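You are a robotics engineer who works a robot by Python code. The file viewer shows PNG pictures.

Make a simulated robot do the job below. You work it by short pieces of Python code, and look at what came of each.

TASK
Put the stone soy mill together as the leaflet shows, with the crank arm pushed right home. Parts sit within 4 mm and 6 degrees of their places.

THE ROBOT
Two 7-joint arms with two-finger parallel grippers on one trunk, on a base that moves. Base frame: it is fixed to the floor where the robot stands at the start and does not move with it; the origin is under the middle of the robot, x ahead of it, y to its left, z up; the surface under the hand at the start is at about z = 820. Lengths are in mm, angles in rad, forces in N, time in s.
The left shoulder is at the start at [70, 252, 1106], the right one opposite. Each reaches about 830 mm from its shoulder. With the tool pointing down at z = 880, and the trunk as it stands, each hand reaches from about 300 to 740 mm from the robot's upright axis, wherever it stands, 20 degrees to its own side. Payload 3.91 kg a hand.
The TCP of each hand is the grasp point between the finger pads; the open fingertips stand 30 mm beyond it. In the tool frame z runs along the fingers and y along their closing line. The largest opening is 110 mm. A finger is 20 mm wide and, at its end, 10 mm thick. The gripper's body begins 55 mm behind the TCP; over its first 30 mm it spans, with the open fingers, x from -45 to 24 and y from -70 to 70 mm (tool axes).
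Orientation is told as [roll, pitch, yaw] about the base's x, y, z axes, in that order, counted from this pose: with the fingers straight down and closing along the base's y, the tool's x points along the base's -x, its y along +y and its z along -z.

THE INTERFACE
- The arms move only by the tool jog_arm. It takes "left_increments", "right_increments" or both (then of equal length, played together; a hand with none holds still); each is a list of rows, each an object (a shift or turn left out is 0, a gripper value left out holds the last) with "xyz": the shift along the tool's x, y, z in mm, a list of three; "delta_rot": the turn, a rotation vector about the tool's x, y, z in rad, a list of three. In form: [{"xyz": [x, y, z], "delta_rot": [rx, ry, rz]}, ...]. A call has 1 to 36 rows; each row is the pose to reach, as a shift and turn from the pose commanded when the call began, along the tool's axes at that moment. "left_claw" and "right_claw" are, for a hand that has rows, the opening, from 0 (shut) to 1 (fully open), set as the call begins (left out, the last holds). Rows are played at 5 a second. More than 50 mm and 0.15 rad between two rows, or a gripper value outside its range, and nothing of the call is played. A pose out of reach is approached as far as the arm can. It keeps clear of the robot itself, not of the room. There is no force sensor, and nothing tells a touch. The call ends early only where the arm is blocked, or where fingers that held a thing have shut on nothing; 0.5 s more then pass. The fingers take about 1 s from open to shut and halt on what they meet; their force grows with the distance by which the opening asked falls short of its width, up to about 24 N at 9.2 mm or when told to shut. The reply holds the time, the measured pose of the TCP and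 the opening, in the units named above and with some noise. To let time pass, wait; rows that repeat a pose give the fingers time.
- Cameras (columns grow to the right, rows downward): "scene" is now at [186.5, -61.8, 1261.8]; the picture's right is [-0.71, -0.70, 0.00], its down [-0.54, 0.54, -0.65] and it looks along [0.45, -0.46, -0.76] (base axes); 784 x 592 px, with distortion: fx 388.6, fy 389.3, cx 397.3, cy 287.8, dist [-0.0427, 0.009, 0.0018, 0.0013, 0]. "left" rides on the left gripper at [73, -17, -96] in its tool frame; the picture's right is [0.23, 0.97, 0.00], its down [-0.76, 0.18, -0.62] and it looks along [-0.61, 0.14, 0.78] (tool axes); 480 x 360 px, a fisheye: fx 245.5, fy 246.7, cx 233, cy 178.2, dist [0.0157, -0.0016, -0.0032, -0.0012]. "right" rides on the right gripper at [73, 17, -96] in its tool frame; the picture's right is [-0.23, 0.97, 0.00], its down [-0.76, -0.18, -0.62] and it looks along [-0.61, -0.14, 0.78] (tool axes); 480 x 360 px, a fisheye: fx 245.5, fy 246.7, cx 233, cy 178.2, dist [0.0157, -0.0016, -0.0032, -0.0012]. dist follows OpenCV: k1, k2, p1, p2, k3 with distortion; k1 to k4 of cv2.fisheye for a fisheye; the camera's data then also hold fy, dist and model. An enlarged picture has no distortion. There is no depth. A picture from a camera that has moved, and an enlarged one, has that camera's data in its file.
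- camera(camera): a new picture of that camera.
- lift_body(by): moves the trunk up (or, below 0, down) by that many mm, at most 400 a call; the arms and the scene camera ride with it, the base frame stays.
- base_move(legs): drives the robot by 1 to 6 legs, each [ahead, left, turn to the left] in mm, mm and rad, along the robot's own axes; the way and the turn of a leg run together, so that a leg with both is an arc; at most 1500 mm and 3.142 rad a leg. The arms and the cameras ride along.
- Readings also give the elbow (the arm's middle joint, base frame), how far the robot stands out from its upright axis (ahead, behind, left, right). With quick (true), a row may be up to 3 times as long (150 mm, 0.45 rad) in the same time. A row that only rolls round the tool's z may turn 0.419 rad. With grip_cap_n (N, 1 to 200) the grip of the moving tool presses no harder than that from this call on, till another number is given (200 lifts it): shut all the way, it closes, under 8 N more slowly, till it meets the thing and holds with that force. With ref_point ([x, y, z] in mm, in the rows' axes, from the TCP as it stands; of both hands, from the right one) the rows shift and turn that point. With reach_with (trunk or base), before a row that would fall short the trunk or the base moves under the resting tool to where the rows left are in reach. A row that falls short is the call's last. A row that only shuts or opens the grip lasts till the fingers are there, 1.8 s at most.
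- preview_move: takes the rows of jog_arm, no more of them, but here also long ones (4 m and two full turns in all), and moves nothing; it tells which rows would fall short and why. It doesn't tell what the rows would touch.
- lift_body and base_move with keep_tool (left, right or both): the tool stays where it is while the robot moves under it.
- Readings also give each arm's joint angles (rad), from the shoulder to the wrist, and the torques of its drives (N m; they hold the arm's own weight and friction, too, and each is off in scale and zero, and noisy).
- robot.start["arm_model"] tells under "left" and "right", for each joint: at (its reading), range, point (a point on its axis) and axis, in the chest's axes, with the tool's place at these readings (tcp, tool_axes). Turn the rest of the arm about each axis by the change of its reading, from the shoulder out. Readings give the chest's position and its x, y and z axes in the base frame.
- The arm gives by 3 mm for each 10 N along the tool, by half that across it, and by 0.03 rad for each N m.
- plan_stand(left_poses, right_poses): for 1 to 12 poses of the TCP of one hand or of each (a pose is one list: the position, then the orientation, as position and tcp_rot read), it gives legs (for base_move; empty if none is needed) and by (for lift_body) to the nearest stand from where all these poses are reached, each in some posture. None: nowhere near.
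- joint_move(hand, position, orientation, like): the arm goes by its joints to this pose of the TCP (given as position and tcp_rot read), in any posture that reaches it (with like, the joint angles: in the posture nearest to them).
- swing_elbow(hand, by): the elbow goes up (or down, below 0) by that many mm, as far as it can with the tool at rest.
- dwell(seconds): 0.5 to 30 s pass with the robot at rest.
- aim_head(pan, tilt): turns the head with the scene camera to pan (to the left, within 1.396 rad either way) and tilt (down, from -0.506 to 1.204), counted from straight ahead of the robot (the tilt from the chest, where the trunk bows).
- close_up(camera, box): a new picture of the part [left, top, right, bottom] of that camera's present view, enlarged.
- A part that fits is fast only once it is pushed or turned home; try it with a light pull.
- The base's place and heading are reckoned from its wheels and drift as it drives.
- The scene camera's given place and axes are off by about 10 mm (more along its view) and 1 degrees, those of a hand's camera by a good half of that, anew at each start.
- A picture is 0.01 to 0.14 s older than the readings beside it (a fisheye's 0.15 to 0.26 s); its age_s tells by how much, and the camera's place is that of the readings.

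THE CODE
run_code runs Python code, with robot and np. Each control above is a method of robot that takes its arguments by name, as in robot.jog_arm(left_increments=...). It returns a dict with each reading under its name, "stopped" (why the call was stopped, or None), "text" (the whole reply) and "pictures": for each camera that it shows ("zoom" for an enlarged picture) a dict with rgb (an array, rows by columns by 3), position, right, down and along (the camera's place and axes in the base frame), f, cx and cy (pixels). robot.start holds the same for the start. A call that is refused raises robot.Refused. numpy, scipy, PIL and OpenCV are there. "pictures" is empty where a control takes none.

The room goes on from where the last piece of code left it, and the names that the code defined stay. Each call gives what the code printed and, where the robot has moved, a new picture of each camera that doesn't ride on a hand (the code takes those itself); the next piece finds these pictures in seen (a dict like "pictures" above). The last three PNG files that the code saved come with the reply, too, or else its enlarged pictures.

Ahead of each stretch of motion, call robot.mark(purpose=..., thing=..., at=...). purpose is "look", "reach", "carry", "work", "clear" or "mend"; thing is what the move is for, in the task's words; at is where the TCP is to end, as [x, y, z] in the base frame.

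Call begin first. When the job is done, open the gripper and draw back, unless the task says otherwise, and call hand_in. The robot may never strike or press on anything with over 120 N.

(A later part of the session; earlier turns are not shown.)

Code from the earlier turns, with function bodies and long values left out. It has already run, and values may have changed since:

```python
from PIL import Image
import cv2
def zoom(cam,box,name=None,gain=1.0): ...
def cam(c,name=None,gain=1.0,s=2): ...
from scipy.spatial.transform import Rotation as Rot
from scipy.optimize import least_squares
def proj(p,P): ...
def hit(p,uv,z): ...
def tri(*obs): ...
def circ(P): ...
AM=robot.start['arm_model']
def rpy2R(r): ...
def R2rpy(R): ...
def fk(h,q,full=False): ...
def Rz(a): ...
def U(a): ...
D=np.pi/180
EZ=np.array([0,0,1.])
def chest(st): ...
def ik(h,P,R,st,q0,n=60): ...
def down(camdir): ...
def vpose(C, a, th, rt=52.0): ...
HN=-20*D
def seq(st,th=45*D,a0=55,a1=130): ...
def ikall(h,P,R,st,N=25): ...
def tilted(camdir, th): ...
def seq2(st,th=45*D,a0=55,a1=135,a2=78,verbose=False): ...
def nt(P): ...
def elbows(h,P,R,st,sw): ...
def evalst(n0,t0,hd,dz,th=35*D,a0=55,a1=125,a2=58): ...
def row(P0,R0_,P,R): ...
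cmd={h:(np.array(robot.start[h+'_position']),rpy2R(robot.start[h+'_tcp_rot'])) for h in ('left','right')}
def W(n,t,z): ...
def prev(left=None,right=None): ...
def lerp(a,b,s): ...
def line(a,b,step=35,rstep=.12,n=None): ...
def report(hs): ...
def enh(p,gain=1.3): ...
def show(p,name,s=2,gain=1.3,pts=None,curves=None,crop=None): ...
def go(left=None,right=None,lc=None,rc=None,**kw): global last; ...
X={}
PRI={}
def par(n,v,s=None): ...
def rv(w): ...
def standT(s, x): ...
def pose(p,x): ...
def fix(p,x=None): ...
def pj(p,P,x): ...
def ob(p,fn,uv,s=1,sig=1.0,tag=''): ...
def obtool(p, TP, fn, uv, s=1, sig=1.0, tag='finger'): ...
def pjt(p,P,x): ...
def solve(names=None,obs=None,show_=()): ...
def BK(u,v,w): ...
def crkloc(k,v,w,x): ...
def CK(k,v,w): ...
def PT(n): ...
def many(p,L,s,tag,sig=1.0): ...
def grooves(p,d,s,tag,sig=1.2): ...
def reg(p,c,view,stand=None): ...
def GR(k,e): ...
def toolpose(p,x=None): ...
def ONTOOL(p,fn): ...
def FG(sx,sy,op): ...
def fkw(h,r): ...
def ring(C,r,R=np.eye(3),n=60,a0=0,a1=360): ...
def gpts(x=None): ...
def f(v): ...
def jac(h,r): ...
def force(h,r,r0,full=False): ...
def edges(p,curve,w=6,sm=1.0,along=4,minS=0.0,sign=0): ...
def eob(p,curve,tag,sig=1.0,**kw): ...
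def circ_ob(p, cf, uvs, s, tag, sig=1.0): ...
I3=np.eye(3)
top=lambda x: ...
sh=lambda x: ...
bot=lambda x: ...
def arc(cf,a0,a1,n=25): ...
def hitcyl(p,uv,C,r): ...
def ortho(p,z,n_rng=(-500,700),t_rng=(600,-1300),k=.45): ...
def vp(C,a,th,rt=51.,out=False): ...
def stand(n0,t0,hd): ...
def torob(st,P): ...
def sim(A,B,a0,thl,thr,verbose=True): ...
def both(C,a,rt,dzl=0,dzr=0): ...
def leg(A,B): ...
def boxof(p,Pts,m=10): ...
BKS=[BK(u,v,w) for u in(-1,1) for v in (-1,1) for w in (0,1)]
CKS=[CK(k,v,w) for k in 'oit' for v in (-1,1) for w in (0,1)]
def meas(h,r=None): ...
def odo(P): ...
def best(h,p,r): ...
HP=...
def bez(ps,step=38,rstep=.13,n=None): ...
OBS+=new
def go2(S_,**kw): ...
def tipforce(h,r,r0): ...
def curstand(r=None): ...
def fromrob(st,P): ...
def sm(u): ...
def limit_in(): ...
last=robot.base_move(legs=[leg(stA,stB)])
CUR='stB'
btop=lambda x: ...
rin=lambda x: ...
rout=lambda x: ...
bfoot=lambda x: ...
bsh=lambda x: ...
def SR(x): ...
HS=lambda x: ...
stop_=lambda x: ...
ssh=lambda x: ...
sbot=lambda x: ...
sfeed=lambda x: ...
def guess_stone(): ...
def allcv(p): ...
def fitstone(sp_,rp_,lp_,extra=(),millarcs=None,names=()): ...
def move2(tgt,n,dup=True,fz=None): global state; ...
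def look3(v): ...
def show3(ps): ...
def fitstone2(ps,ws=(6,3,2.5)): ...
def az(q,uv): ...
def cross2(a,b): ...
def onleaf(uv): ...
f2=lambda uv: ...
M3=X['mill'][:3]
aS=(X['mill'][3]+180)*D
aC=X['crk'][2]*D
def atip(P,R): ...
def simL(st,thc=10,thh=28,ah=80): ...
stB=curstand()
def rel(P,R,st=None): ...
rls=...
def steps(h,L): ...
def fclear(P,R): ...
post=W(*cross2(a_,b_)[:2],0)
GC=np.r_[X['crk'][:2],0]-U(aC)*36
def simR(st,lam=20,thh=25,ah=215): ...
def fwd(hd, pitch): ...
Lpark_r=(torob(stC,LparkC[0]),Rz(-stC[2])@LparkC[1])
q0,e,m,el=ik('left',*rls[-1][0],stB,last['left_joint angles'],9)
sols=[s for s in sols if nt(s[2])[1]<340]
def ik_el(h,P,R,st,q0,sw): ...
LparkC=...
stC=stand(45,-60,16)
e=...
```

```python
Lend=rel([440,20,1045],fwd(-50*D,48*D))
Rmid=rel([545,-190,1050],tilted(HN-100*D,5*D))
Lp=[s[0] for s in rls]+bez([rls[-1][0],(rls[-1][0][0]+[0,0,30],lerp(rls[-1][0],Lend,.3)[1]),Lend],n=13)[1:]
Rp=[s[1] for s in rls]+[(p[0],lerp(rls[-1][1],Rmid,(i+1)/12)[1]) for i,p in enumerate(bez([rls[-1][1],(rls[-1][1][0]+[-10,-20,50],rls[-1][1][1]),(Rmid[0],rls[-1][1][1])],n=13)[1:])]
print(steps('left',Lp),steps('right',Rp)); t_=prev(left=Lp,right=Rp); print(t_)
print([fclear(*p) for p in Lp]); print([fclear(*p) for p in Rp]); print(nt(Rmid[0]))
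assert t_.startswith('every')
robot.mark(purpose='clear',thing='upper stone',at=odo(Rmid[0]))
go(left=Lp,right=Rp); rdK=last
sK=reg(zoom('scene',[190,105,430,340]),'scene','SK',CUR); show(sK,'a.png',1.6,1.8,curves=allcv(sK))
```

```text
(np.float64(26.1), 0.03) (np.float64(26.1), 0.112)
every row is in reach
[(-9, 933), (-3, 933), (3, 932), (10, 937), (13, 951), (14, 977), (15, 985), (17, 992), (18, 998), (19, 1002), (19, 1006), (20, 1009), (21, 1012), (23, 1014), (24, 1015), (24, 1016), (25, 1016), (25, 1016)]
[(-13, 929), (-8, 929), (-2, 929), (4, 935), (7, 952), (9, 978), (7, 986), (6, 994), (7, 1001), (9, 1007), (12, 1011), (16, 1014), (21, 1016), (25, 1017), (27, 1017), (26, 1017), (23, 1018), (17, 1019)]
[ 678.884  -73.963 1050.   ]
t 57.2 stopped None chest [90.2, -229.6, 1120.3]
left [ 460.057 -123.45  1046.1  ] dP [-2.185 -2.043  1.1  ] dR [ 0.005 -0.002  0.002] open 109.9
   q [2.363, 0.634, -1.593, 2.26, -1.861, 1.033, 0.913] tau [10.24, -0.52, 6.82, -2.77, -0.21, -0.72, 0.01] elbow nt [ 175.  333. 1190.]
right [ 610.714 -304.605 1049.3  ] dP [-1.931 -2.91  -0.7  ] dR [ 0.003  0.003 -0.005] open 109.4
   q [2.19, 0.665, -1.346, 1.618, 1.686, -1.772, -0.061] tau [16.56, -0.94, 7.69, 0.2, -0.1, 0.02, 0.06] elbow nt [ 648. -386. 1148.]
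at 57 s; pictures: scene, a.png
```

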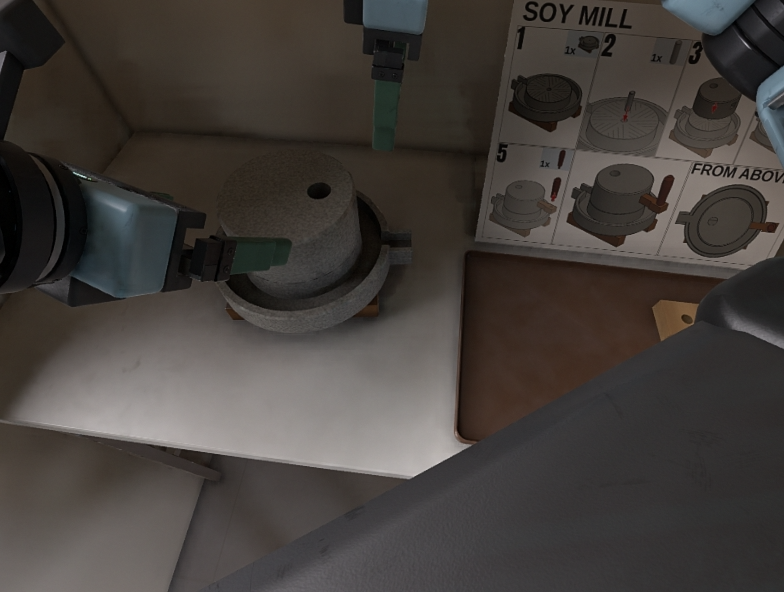

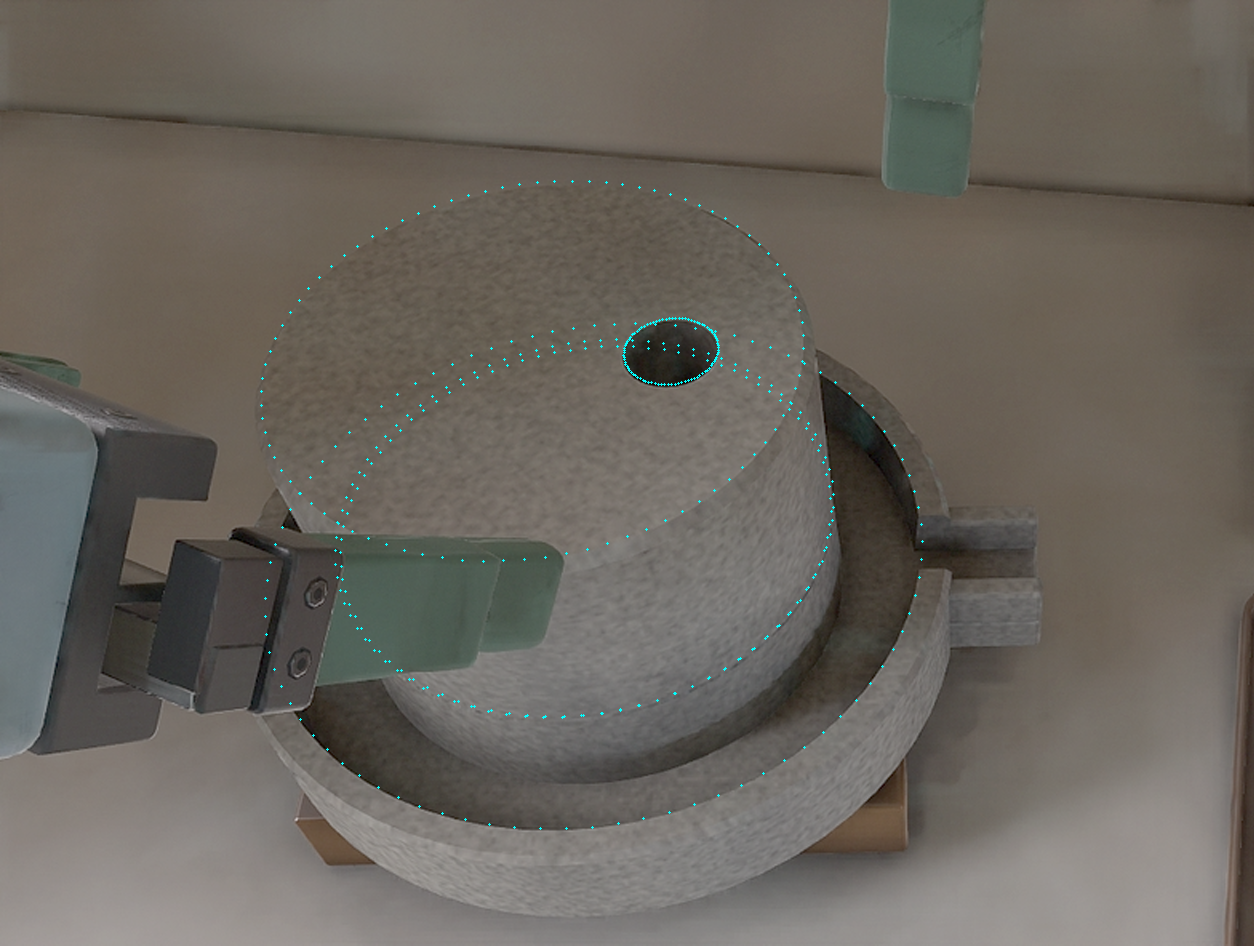

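```python
Lpk=rel([385,70,925],fwd(-62*D,3*D))
robot.mark(purpose='clear',thing='upper stone',at=odo(Lpk[0]))
last=robot.swing_elbow(hand='left',by=-230); report(['left']); print(last['text'][:200])
cmd['left']=meas('left'); cmd['right']=meas('right')
Lp=bez([cmd['left'],(rel([385,60,1030],I3)[0],lerp(cmd['left'],Lpk,.5)[1]),Lpk],n=14)
Rm2=rel([505,-215,1030],down(HN-198*D))
Rp=line(cmd['right'],Rm2,n=14)
print(steps('left',Lp),steps('right',Rp),prev(left=Lp,right=Rp)); print([fclear(*p) for p in Lp])
stB=curstand(); stC=stand(55,-50,15)
print([round(np.linalg.norm(P-190*R[:,2]-fromrob(stB,[70,252,1108]))) for P,R in Lp])
e,d=elbows('right',*Rm2,stB,0); print(nt(e),np.linalg.norm((e-post)[:2]))
```

```text
t 59.2 stopped None chest [89.8, -228.7, 1117.6]
left [ 460.157 -123.549 1046.1  ] dP [-2.085 -2.143  1.1  ] dR [ 0.005 -0.    -0.002] open 109.9
   q [1.534, 0.276, -0.709, 2.26, -2.169, 1.84, 0.541] tau [11.23, -0.46, 4.43, 1.62, -0.2, -1.08, 0.04] elbow nt [243. 254. 959.]
t: 59.2
left_position: [462.6, -123.2, 1046.1]
left_tcp_rot: [-0.006, 0.73, 2.491]
left_opening: 109.9
left_joint angles: [1.534, 0.276, -0.709, 2.26, -2.169, 1.84, 0.541]
left_joint torques: [11.23, 
(np.float64(16.7), 0.081) (np.float64(3.4), 0.122) left hand would fall short: row 6, 7, 8, 9, 10, 11, 12, 13, 14 (row 6: joint 4 at its end (1 is at the shoulder); short by 15.0 mm and 0.087 rad; another posture of the arm reaches the last pose; with reach_with the robot looks for a place from which the rows are in reach)
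[(27, 1016), (32, 1014), (40, 1009), (48, 1003), (54, 995), (61, 986), (66, 975), (70, 963), (74, 949), (76, 936), (77, 925), (78, 918), (78, 914), (78, 913)]
[320, 305, 285, 267, 252, 242, 237, 239, 246, 259, 270, 279, 284, 285]
[ 642.718 -420.5   1167.696] 343.06498470806
at 59 s; pictures: scene
```

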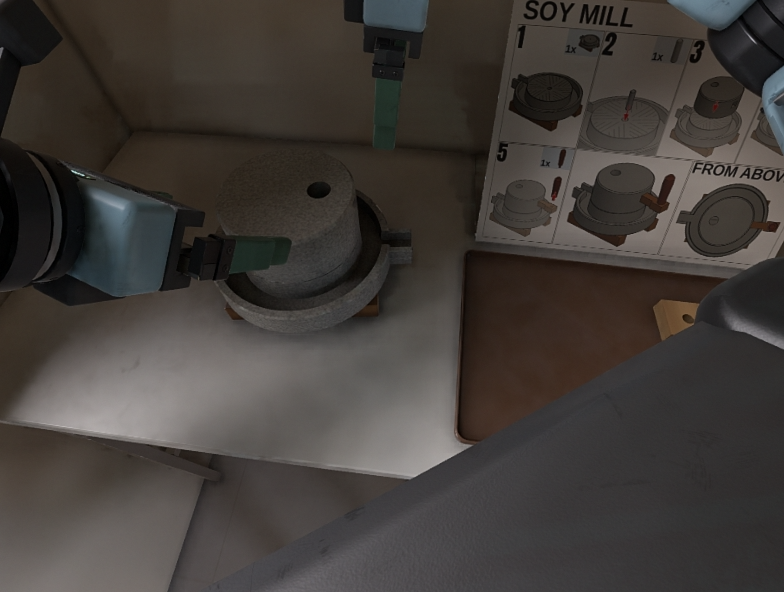

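```python
Lpk=rel([355,25,925],fwd(-80*D,5*D))
Lp=bez([cmd['left'],(rel([395,5,1010],I3)[0],lerp(cmd['left'],Lpk,.6)[1]),Lpk],n=14)
t_=prev(left=Lp,right=Rp); print(steps('left',Lp),t_); print([fclear(*p) for p in Lp])
assert t_.startswith('every')
go(left=Lp,right=Rp)
stB=curstand(); Rs,ts=standT(CUR,X)
eL=torob(stB,Rs@np.array(last['left_elbow'])+ts); print('left elbow at C',nt(fromrob(stC,eL)),last['stands out'])
print([nt(fromrob(tuple(np.array(stB)*(1-s)+np.array(stC)*s),torob(stB,Lpk[0]))).round() for s in np.linspace(0,1,5)],leg(stB,stC))
```

```text
(np.float64(17.5), 0.09) every row is in reach
[(23, 1015), (21, 1011), (19, 1004), (18, 997), (17, 989), (18, 980), (20, 970), (25, 958), (30, 946), (37, 934), (43, 924), (47, 917), (49, 913), (49, 912)]
t 62.5 stopped None chest [89.6, -228.8, 1118.1]
left [ 379.507 -137.342  923.3  ] dP [ 1.143 -1.289 -1.7  ] dR [-0.008  0.003  0.005] open 109.9
   q [0.714, 0.681, -0.667, 2.328, -1.67, 0.597, -0.689] tau [6.36, 2.66, 4.17, 7.22, 0.33, -1.13, 0.08] elbow nt [ -3. 242. 848.]
right [ 580.718 -333.414 1029.5  ] dP [ 1.266  1.795 -0.5  ] dR [-0.    -0.003  0.005] open 109.4
   q [2.236, 0.75, -1.445, 1.766, 1.728, -1.775, 1.698] tau [15.7, -1.84, 7.44, -0.96, -0.06, -0.05, 0.06] elbow nt [ 645. -418. 1153.]
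left elbow at C [ 77.953 419.344 847.9  ] [560.0, 300.0, 525.0, 527.0]
[array([402.,   2., 925.]), array([402.,  19., 925.]), array([401.,  36., 925.]), array([397.,  51., 925.]), array([391.,  66., 925.])] [8.744703335658293, 176.65957501516766, -0.31889014224054496]
at 62 s; pictures: scene
```

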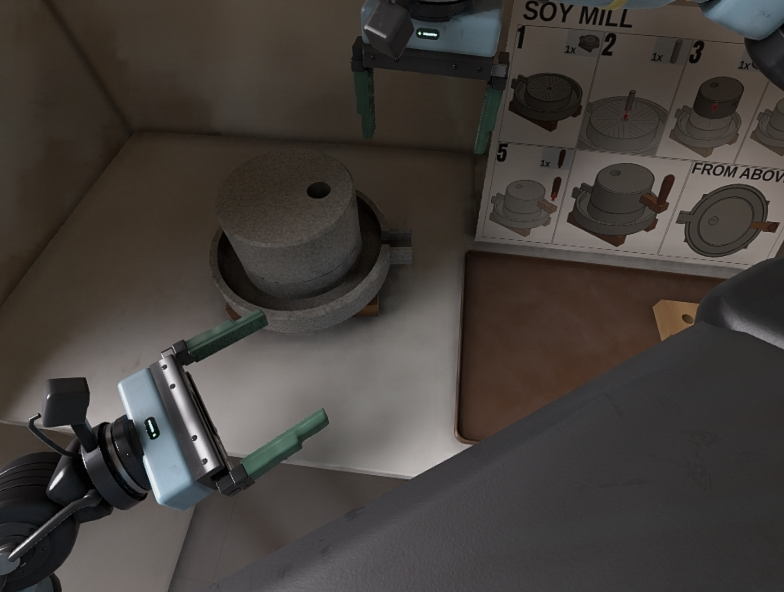

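```python
print([(sw,torob(stB,elbows('left',*Lpk,stB,sw*D)[0]).round()) for sw in (45,60,70,80,90)])
last=robot.swing_elbow(hand='left',by=-68); report(['left'])
eL=torob(stB,Rs@np.array(last['left_elbow'])+ts); eC=nt(fromrob(stC,eL)); print('left elbow at C',eL,eC,last['stands out'])
assert eC[1]<325
robot.mark(purpose='reach',thing='crank arm',at=odo(GC+[0,0,861]))
last=robot.base_move(legs=[leg(stB,stC)]); print(last['text']); rdL=last
par('stC',[0,0,0],[15,15,.04]); CUR='stC'
SL=reg(cam('scene'),'scene','SL',CUR); RL=reg(cam('right'),'right','RL',CUR); LL=reg(cam('left'),'left','LL',CUR)
show(RL,'a.png'); show(LL,'b.png')
```

```text
[(45, array([144., 442., 842.])), (60, array([110., 389., 804.])), (70, array([ 92., 346., 786.])), (80, array([ 78., 300., 776.])), (90, array([ 67., 252., 772.]))]
t 63.9 stopped None chest [89.9, -228.5, 1118.3]
left [ 380.304 -136.539  923.9  ] dP [ 1.94  -0.487 -1.1  ] dR [-0.008  0.003  0.007] open 109.9
   q [0.473, 0.272, -0.304, 2.328, -1.773, 1.087, -0.791] tau [5.16, 0.43, 1.44, 7.9, 0.5, -1.28, 0.05] elbow nt [ 12. 114. 787.]
left elbow at C [ 86.782 331.976 786.7  ] [ 52.904 293.125 786.7  ] [560.0, 300.0, 399.0, 527.0]
t: 66.5
left_position: [393.8, -63.1, 923.7]
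left_tcp_rot: [0.075, 1.489, 1.744]
left_opening: 109.9
left_joint angles: [0.473, 0.272, -0.305, 2.33, -1.773, 1.086, -0.789]
left_joint torques: [4.81, -0.27, 1.56, 7.69, 0.57, -1.14, 0.01]
left_elbow: [145.2, 266.6, 783.3]
right_position: [522.8, -313.2, 1030.1]
right_tcp_rot: [0.0, 0.0, -0.738]
right_opening: 109.4
right_joint angles: [2.234, 0.752, -1.447, 1.766, 1.728, -1.775, 1.695]
right_joint torques: [15.4, -1.64, 7.28, -0.81, -0.14, 0.02, 0.1]
right_elbow: [325.6, -541.6, 1152.1]
trunk travel left (down, up): [-373.0, 141.0]
robot x, y, heading: [37.2, -57.3, -0.082]
stands out: [560.0, 300.0, 399.0, 527.0]
chest position: [87.2, -63.0, 1118.1]
chest axes: [[0.8707, -0.0703, -0.4867], [0.0803, 0.9968, -0.0003], [0.4851, -0.0388, 0.8736]]
head pan, tilt: [-0.45, 1.0]
at 66 s; pictures: scene, a.png, b.png
```

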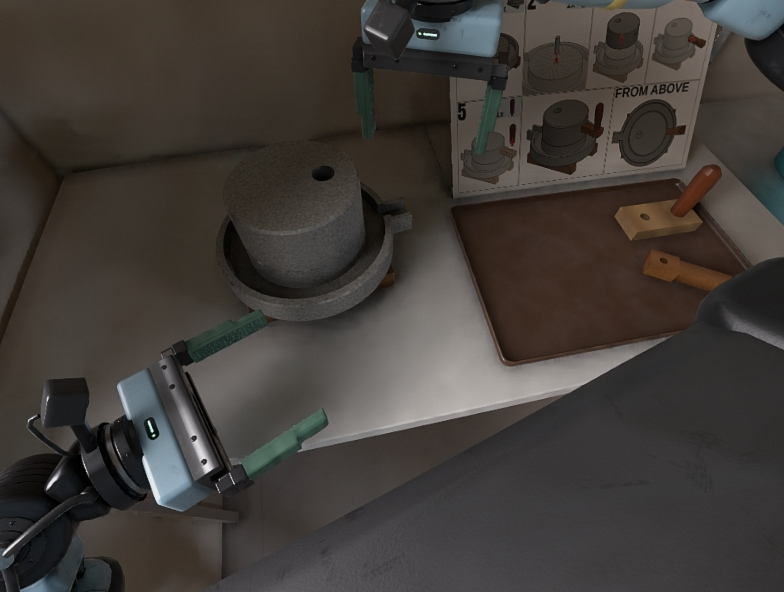

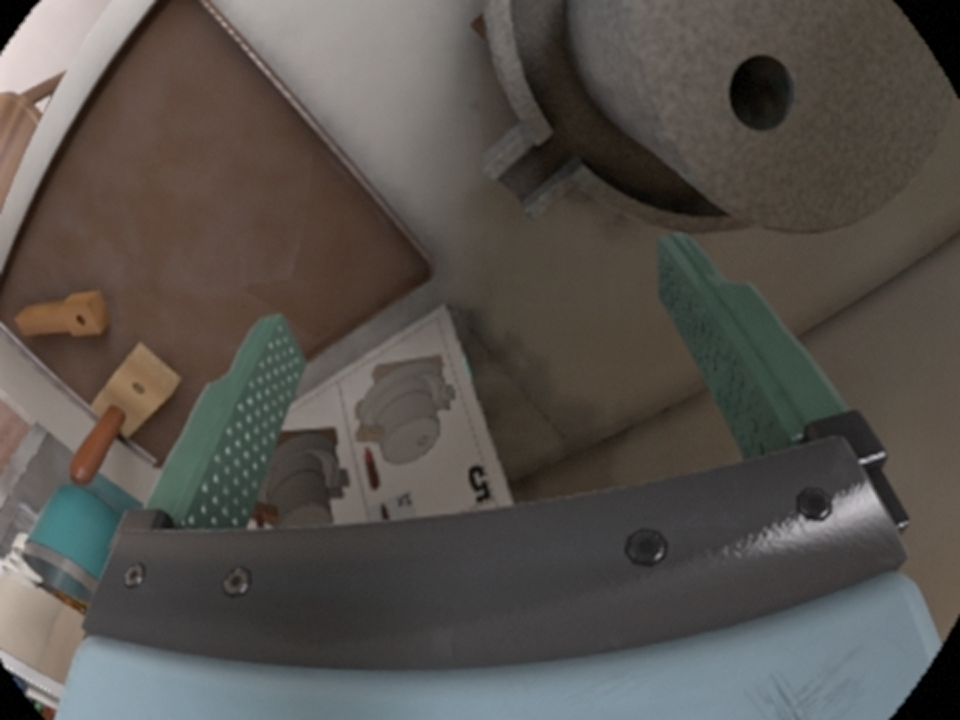

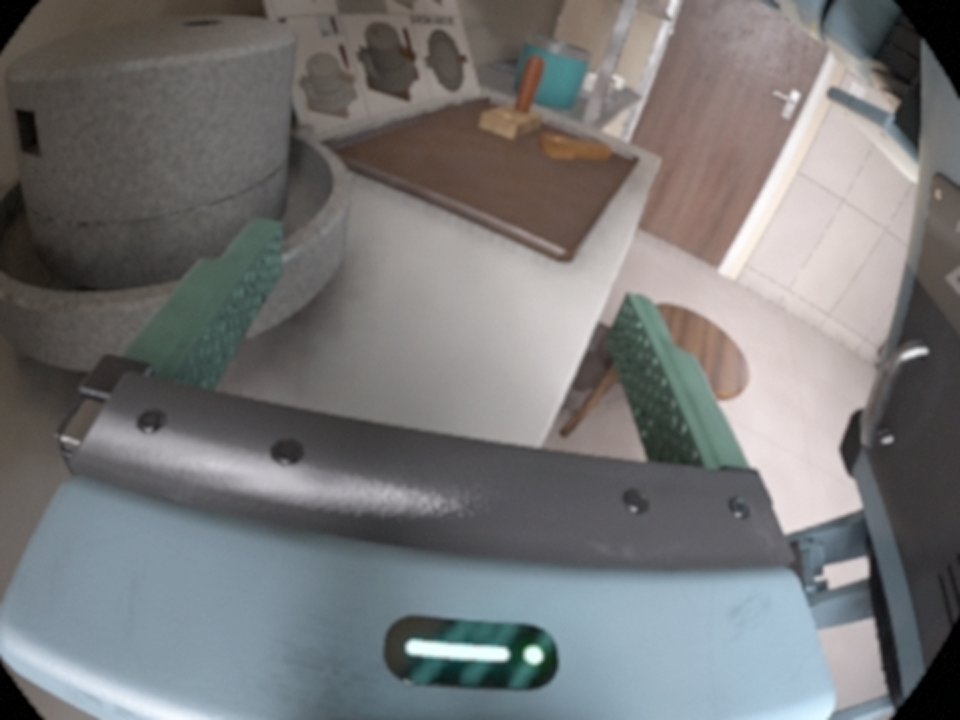

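```python
sl1=reg(zoom('scene',[600,150,750,300]),'scene','SL',CUR); sl2=reg(zoom('scene',[205,130,425,330]),'scene','SL',CUR)
ll1=reg(zoom('left',[0,20,80,110]),'left','LL',CUR); rl1=reg(zoom('right',[240,0,480,130]),'right','RL',CUR)
show(sl1,'a.png',1,pts=pj(sl1,[f(X) for f in BKS+CKS],X)); show(ll1,'b.png',2,1.6,curves=allcv(ll1)); show(sl2,'c.png',1.3,1.7,curves=allcv(sl2))
```

```text
at 66 s; pictures: a.png, b.png, c.png
```

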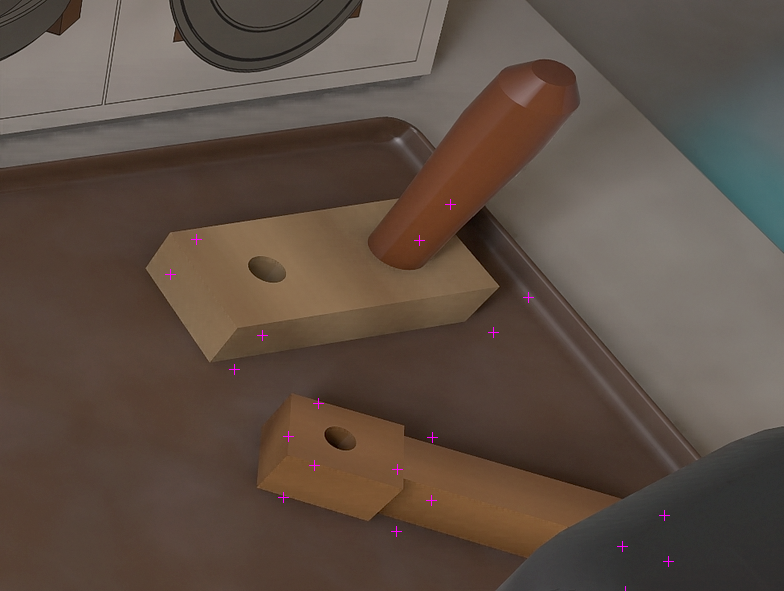

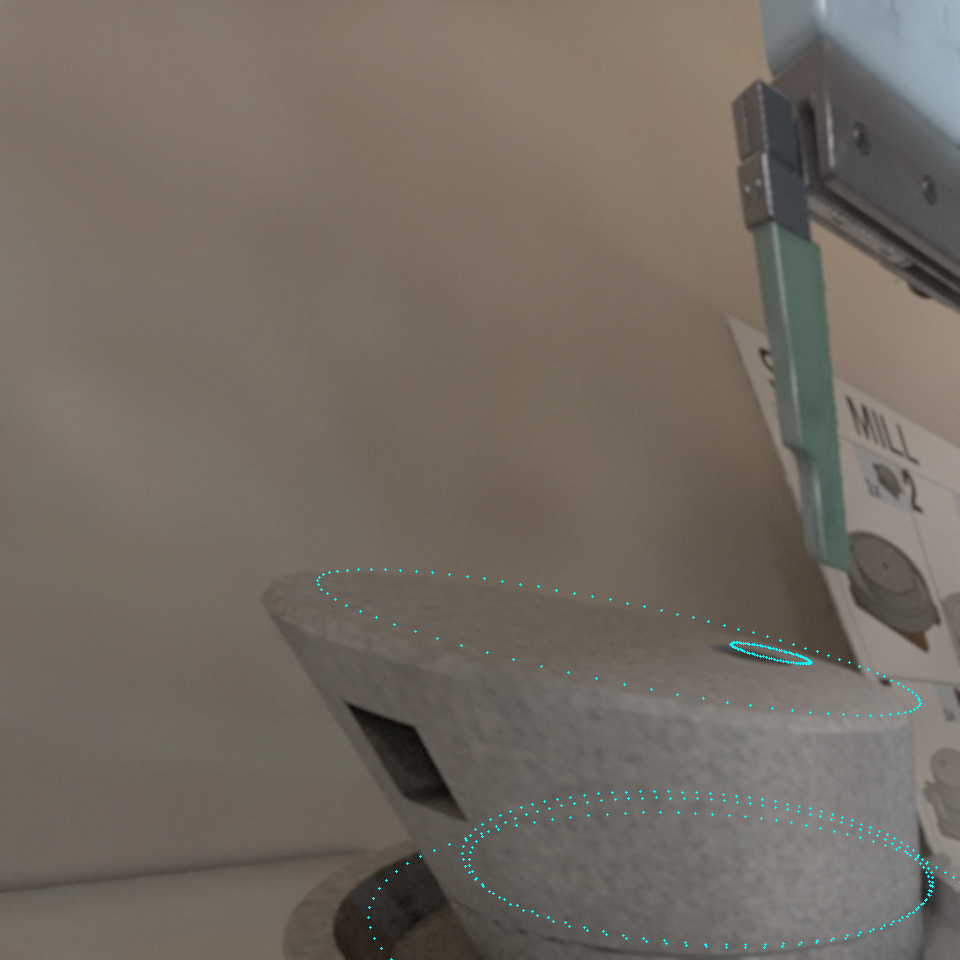

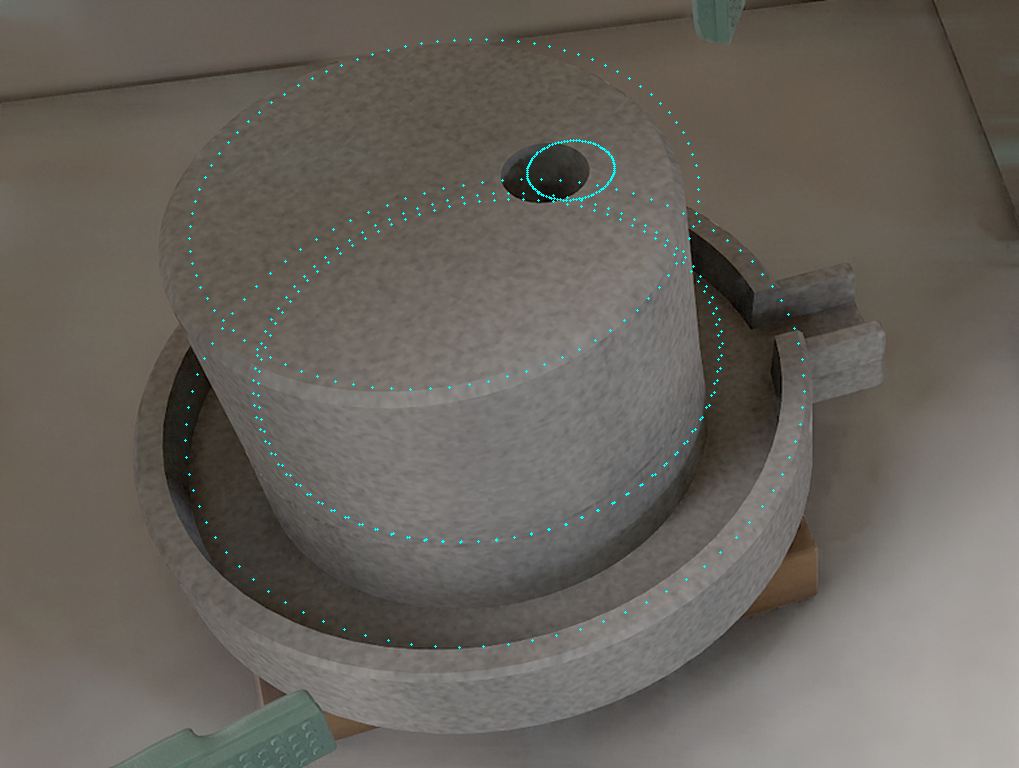

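```python
n0=len(OBS)
many(sl1,[(BK(1,1,1),(171,232)),(BK(1,-1,1),(237,327)),(BK(-1,-1,1),(499,286)),(BK(1,-1,0),(210,362)),(BK(1,1,0),(146,268)),(BK(-1,-1,0),(465,321)),(PT('hnd'),(554,72)),
 (CK('o',1,1),(292,394)),(CK('o',-1,1),(288,455)),(CK('i',1,1),(404,426)),(CK('i',-1,1),(403,488)),(CK('o',-1,0),(257,487)),(CK('i',-1,0),(369,521)),(CK('h',0,1),(340,438)),(PT('lf1'),(416,61))],1,'sl1',1.3)
solve(['stC','v_SL'],OBS[n0:],show_=('stC',))
X['sp']=np.r_[M3[:2],M3[2]+.3,0,0,259]; PRI['sp']=(X['sp'].copy(),np.array([.7,.7,1,.0005,.0005,3]))
A=[(sl2,stop_,-70,60),(sl2,stop_,120,250),(sl2,sfeed,0,340),(sl2,rin,100,240),(rl1,sfeed,0,340),(rl1,stop_,-40,50),(rl1,rin,-85,-50),(rl1,rin,215,245),(ll1,stop_,-60,40),(ll1,stop_,90,190)]
for w in (7,4,2.5):
    new=[eob(p,arc(cf,a_,b_,16),p['_c'],1.0,w=w,along=2 if cf is sfeed else 4)[0] for p,cf,a_,b_ in A]
    solve(['stC','sp','v_SL','v_RL','v_LL'],new+OBS[n0:],show_=('stC','sp','v_SL','v_RL','v_LL') if w<3 else ('x',))
OBS_C=new+OBS[n0:]
par('sock',[0,10.3,30,50.5])
def SK_(side,up_): 
    def f(x):
        a=(x['sp'][5]+180+x['sock'][0])*D; w=x['sock'][1]
        return x['sp'][:3]+U(a)*np.sqrt(75.1**2-w*w)+U(a+np.pi/2)*side*w+EZ*x['sock'][2+up_]
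    return f
n0=len(OBS); many(ll1,[(SK_(-1,1),(344,701)),(SK_(1,1),(415,727)),(SK_(-1,0),(405,797)),(SK_(1,0),(468,821))],2,'ll1',1.0); OBS_C+=OBS[n0:]
solve(['sock'],OBS[n0:]); print(X['sp'][:3]-M3)
stC=curstand(); print(nt(np.array(stC[:3])),(stC[2]-HN)/D)
cmd['right']=best('right',RL,rdL); cmd['left']=meas('left')
Rc=down(aC); Rs_=down(aS)
GCk=atip(GC+[0,0,828.5],Rc)
route=[(GCk[0]+[20,60,110],down(aC+25*D)),GCk,(GCk[0]+[0,0,80],Rc),(W(540,-200,1040),down(aS-5*D)),(W(570,50,1040),down(aS+3*D)),atip(M3+U(aS)*160+[0,0,95],Rs_),atip(M3+U(aS)*150+[0,0,35],Rs_),atip(M3+U(aS)*85+[0,0,35],Rs_)]
print(prev(right=route))
```

```text
{'sl1': (30, 0.57)}
stC [-3.0616 -0.7853 -0.0085] +- [1.435 1.317 0.002]
{'scene': (62, 2.01), 'right': (64, 0.86), 'left': (30, 1.45), 'sl1': (30, 0.63)}
{'scene': (61, 0.68), 'right': (64, 0.92), 'left': (30, 0.96), 'sl1': (30, 0.65)}
{'scene': (62, 0.45), 'right': (59, 0.47), 'left': (29, 0.42), 'sl1': (30, 0.65)}
stC [-1.5201  0.0255 -0.011 ] +- [0.636 0.768 0.001]
sp [ 568.29 -179.52  905.61   -0.     -0.    259.18] +- [0.318 0.178 0.35  0.    0.    0.302]
v_SL [ 0.05 -0.61 -0.05 -0.    0.   -0.  ] +- [0.554 0.535 0.439 0.001 0.001 0.001]
v_RL [-0.69 -0.56  0.11  0.    0.    0.  ] +- [0.548 0.497 0.496 0.001 0.001 0.001]
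v_LL [-0.3  -0.16 -0.6   0.   -0.    0.  ] +- [0.693 0.513 0.579 0.001 0.001 0.001]
{'ll1': (8, 0.31)}
sock [-0.91 10.11 29.12 49.32] +- [0.383 0.327 0.385 0.322]
[-0.043  0.117  0.243]
[ 52.662 -42.214  -0.093] 14.672190725120567
right [array([ 517.807, -318.9  , 1030.1  ]), array([ 519.674, -320.44 , 1030.885]), array([ 518.718, -319.438, 1028.891])]
every row is in reach
at 66 s; pictures: scene
```

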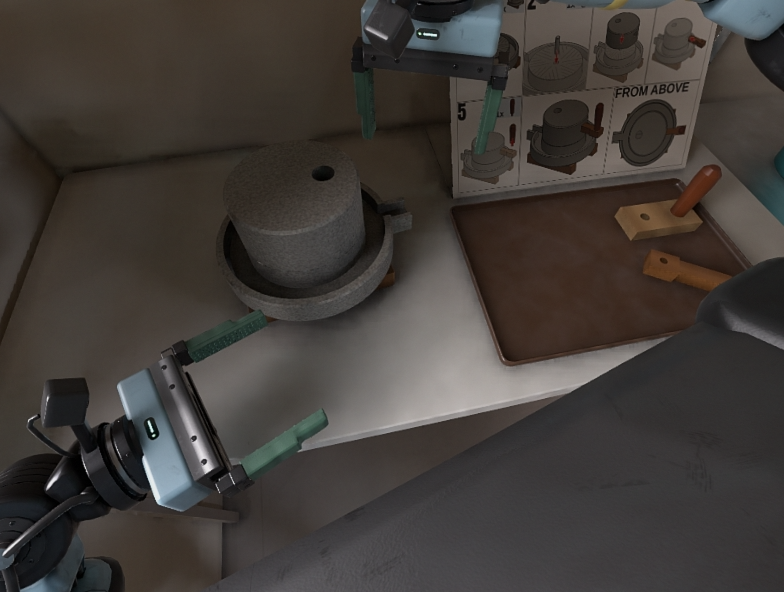

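```python
robot.mark(purpose='reach',thing='crank arm',at=odo(GCk[0]))
hv=(GCk[0]+[0,0,26],Rc)
Rp=bez([cmd['right'],(GCk[0]+[25,60,150],down(aC+15*D)),(hv[0]+[0,0,45],Rc),hv],step=42,rstep=.14)
print(len(Rp),steps('right',Rp)); t_=prev(right=Rp+route[1:][:36-len(Rp)]); print(t_)
HP3=np.array([[x,y,z] for x in(-25,0,25) for y in (-70,70) for z in (-55,-100)]+[[x,y,30] for x in(-10,10) for y in(-35,35)])
print([round(float(np.linalg.norm(P+HP3@R.T-X['hnd'],axis=1).min())) for P,R in Rp])
assert t_.startswith('every')
go(right=Rp,rc=0.4); rdM=last
rm1=reg(zoom('right',[110,40,350,280]),'right','RM',CUR); rm2=reg(zoom('right',[290,60,440,230]),'right','RM',CUR)
show(rm1,'a.png',pts=pj(rm1,[f(X) for f in BKS+CKS],X)); show(rm2,'b.png',pts=pj(rm2,[f(X) for f in BKS+CKS],X))
```

```text
20 (np.float64(30.6), 0.128)
every row is in reach
[356, 345, 329, 310, 292, 271, 251, 233, 216, 186, 157, 129, 104, 89, 74, 58, 48, 42, 40, 40]
t 70.7 stopped None chest [87.3, -63.1, 1117.8]
right [ 279.594 -610.     884.3  ] dP [ 0.564  0.288 -0.2  ] dR [-0.004 -0.003  0.004] open 43.6
   q [2.056, 1.89, -1.667, 2.155, 1.506, -1.466, 2.677] tau [1.45, -0.57, 6.92, 0.58, -0.18, 0.04, 0.1] elbow nt [ 200. -602. 1104.]
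at 71 s; pictures: scene, a.png, b.png
```

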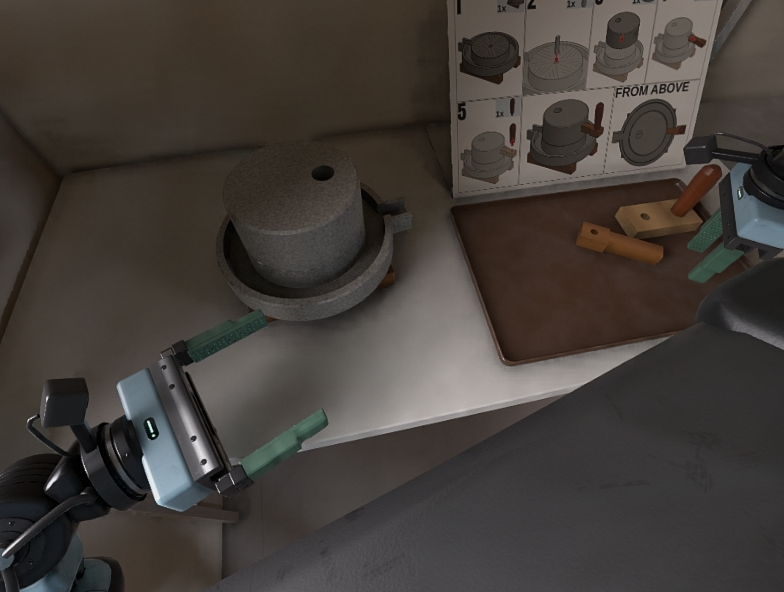

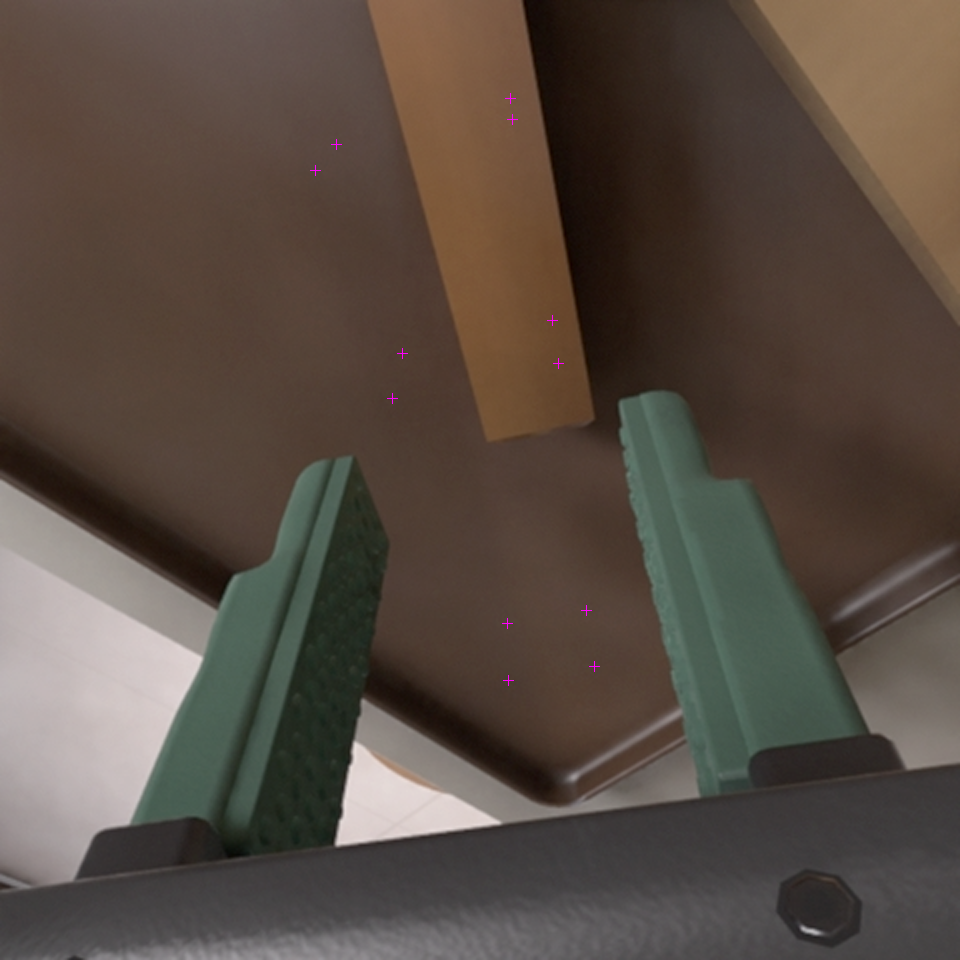

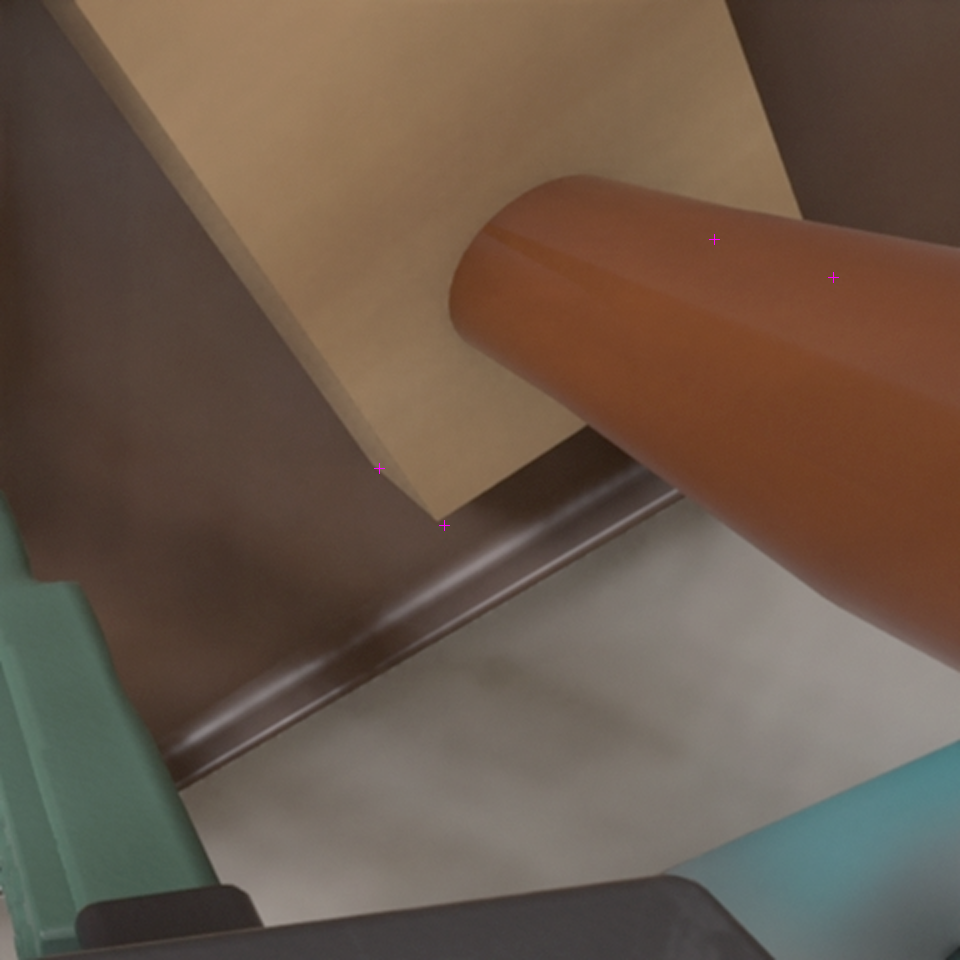

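```python
SM=reg(cam('scene'),'scene','SM',CUR); RM=reg(cam('right'),'right','RM',CUR)
sm1=reg(zoom('scene',[565,150,735,285]),'scene','SM',CUR); rm3=reg(zoom('right',[150,0,310,160]),'right','RM',CUR)
show(sm1,'a.png',1.5); show(rm3,'b.png')
Image.fromarray(np.clip(np.abs(SM['rgb'].astype(int)-SL['rgb'])*4,0,255).astype('uint8')).save('c.png')
```

```text
at 71 s; pictures: a.png, b.png, c.png
```

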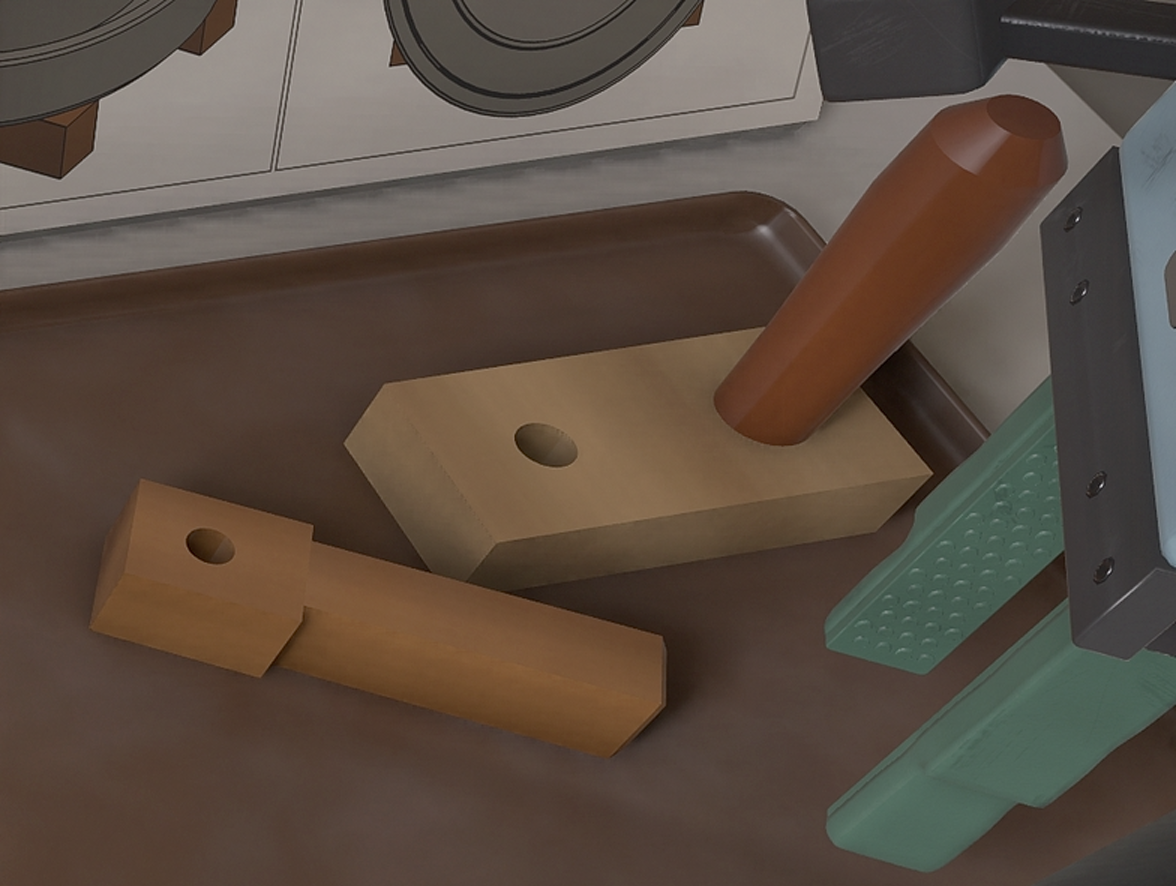

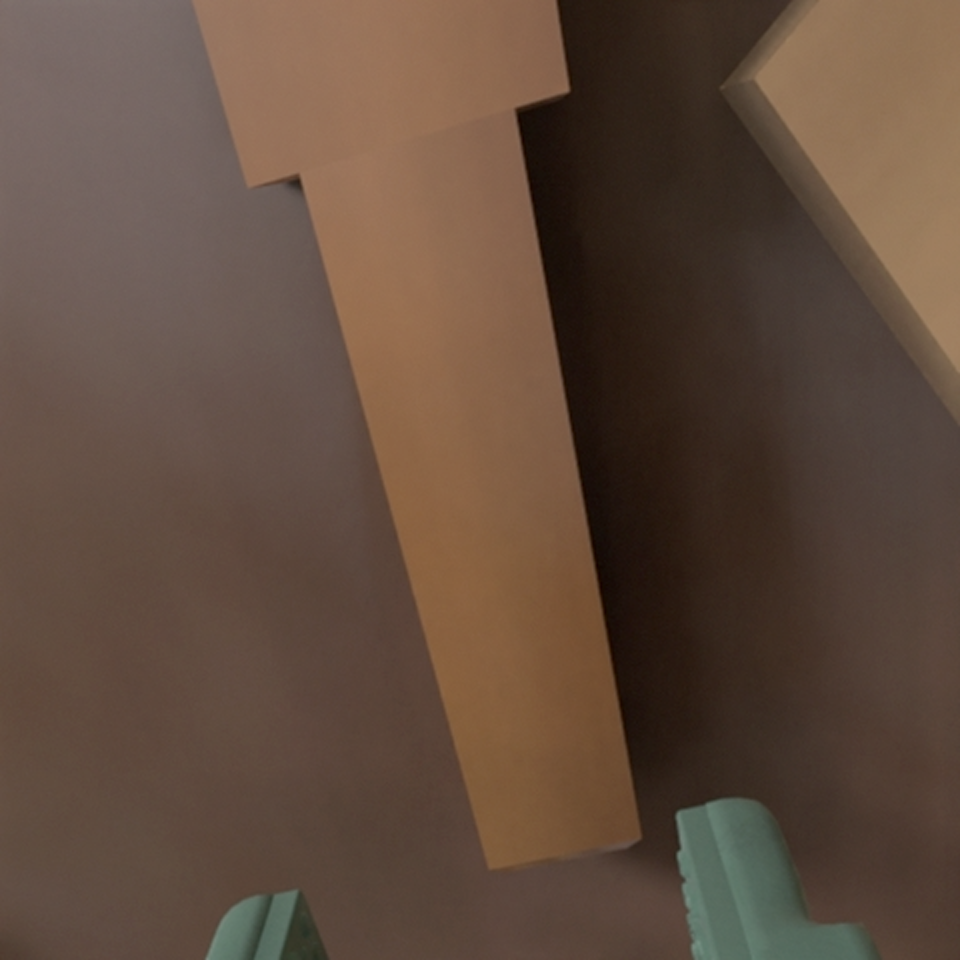

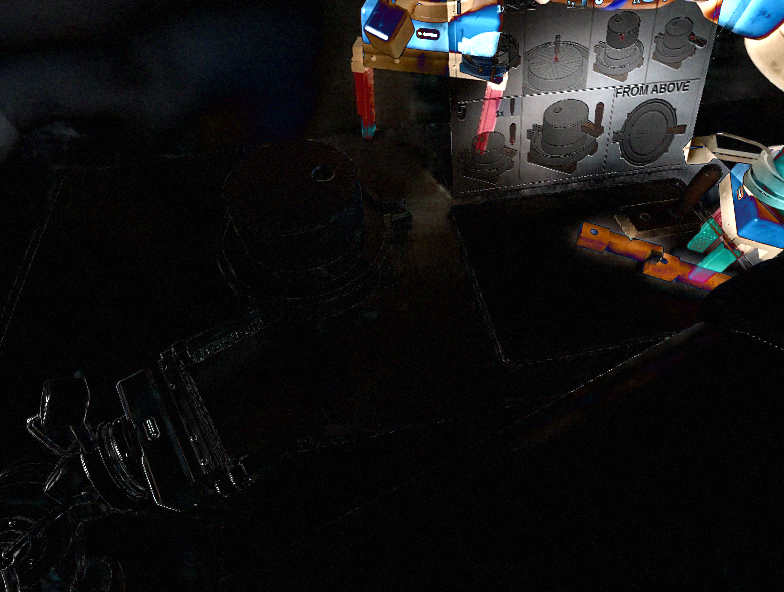

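```python
par('crk2',[365,-548,37])
def CK2(k,v,w): return lambda x:np.r_[x['crk2'][:2],x['zt'][0]]+rv([0,0,x['crk2'][2]*D])@crkloc(k,v,w,x)
n0=len(OBS)
many(sm1,[(BK(1,1,1),(384,384)),(BK(1,-1,1),(497,543)),(BK(-1,-1,1),(933,473)),(BK(1,1,0),(344,443)),(BK(-1,-1,0),(876,532)),(PT('hnd'),(1023,116)),
 (CK2('o',1,1),(140,479)),(CK2('o',-1,1),(124,573)),(CK2('i',1,1),(313,525)),(CK2('i',-1,1),(302,622)),(CK2('o',-1,0),(89,628)),(CK2('i',-1,0),(261,678)),(CK2('h',0,1),(210,546)),(CK2('t',1,1),(662,636)),(CK2('t',-1,0),(611,757))],1.5,'sm1',1.3)
many(rm3,[(CK2('i',1,1),(570,91)),(CK2('i',-1,1),(248,186)),(CK2('j',1,1),(516,108)),(CK2('j',-1,1),(300,173)),(CK2('t',1,1),(641,838)),(CK2('t',-1,1),(489,869)),(BK(1,-1,1),(752,80)),(BK(1,-1,0),(719,88))],2,'rm3',1.2)
many(rm2,[(BK(-1,-1,1),(437,521))],2,'rm3',1.2)
solve(['crk2','v_SM','v_RM'],OBS[n0:],show_=('crk2','v_SM','v_RM'))
print('moved',X['crk2']-X['crk'])
aC=X['crk2'][2]*D; H0=np.r_[X['crk2'][:2],0]
for f in (BK(1,-1,1),BK(-1,-1,1),PT('hnd')): print(Rz(-aC)@(f(X)-H0))
P,R=toolpose(rm3); print(P-cmd['right'][0],Rot.from_matrix(R@cmd['right'][1].T).as_rotvec())
```

```text
{'sm1': (30, 16.81), 'rm3': (18, 32.51)}
crk2 [ 380.06 -551.57   36.28] +- [0.441 0.335 0.181]
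v_SM [ 7.83  3.75 -3.49 -0.    0.01 -0.  ] +- [0.636 0.536 0.726 0.001 0.001 0.001]
v_RM [ -0.87 -13.61 -10.55   0.    -0.     0.  ] +- [0.235 0.454 0.465 0.001 0.001 0.001]
moved [72.085 37.32  -0.188]
[-42.181 -28.282 844.307]
[-133.972  -88.729  844.307]
[-97.921 -94.846 928.793]
[17.469  7.89  -0.023] [-0.001 -0.005  0.005]
at 71 s; pictures: none, as the robot has not moved
```

```python
X['v_SM'][:]=0; X['v_RM'][:]=0
print('hole',hit(fix(sm1),(210/1.5,546/1.5),844),hit(fix(rm3),(408/2,140/2),844),hit(fix(rm3),(565/2,853/2),844))
X['crk2']=np.r_[hit(fix(sm1),(210/1.5,546/1.5),844)[:2],36.5]
for t,g in OBS[n0:]: print(t,g(X).round(1))
```

```text
hole [ 394.332 -542.107  844.   ] [ 346.068 -572.485  844.   ] [ 287.068 -616.352  844.   ]
sm1 [ 1.1 -2.6]
sm1 [ 0.2 -2.9]
sm1 [ 1.2 -1.3]
sm1 [ 0.8 -2.5]
sm1 [ 1.  -1.7]
sm1 [ 0.9 -0.9]
sm1 [ 0.7 -0.2]
sm1 [-0.4 -0.8]
sm1 [0.6 1. ]
sm1 [-0.7  0.2]
sm1 [-0.1 -0.4]
sm1 [-0.4 -0.2]
sm1 [0.1 0.2]
sm1 [1.2 2.8]
sm1 [-0.7  3. ]
rm3 [ -13.6 -284.1]
rm3 [ -48.8 -258.8]
rm3 [ -20.3 -279.9]
rm3 [ -43.6 -263.6]
rm3 [  -3.5 -122.4]
rm3 [ -15.1 -117.4]
rm3 [ 5.8 -3. ]
rm3 [ 4.6 -1.6]
rm3 [2.8 1.6]
at 71 s; pictures: none, as the robot has not moved
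```

```python
del OBS[n0:]
sm2=reg(zoom('scene',[565,150,735,285]),'scene','SM',CUR)
dd=np.abs(cv2.GaussianBlur(sm2['rgb'],(0,0),2).astype(int)-cv2.GaussianBlur(sm1['rgb'],(0,0),2)).max(); print('change',dd)
assert dd<15
aC=X['crk2'][2]*D; GC=np.r_[X['crk2'][:2],0]-U(aC)*36; Rc=down(aC); GCk=atip(GC+[0,0,828.5],Rc)
robot.mark(purpose='reach',thing='crank arm',at=odo(GCk[0]))
hv=(GCk[0]+[0,0,24],Rc)
go(right=bez([cmd['right'],((cmd['right'][0]+hv[0])/2+[0,0,8],Rc),hv],n=8)); rdN=last
rn1=reg(zoom('right',[110,40,350,280]),'right','RN',CUR); sn1=reg(zoom('scene',[565,150,735,285]),'scene','SN',CUR)
CKS2=[CK2(k,v,w) for k in 'oit' for v in (-1,1) for w in (0,1)]
show(rn1,'a.png'); show(sn1,'b.png',1.5,pts=pj(sn1,[f(X) for f in CKS2],X)); print(pj(rn1,[f(X) for f in CKS2],X)[1::2]*2)
```

```text
change 2
t 72.6 stopped None chest [87.3, -63.1, 1117.8]
right [ 366.921 -562.557  882.3  ] dP [ 1.528  0.964 -0.2  ] dR [-0.004 -0.003  0.004] open 43.6
   q [2.021, 1.588, -1.628, 2.066, 1.511, -1.468, 2.89] tau [5.84, 0.69, 7.14, 0.52, -0.22, 0.12, 0.07] elbow nt [ 296. -584. 1105.]
[[311.714 170.76 ]
 [509.109 119.724]
 [389.368 399.504]
 [556.378 363.932]
 [506.867 680.975]
 [592.814 667.39 ]]
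at 73 s; pictures: scene, a.png, b.png
```

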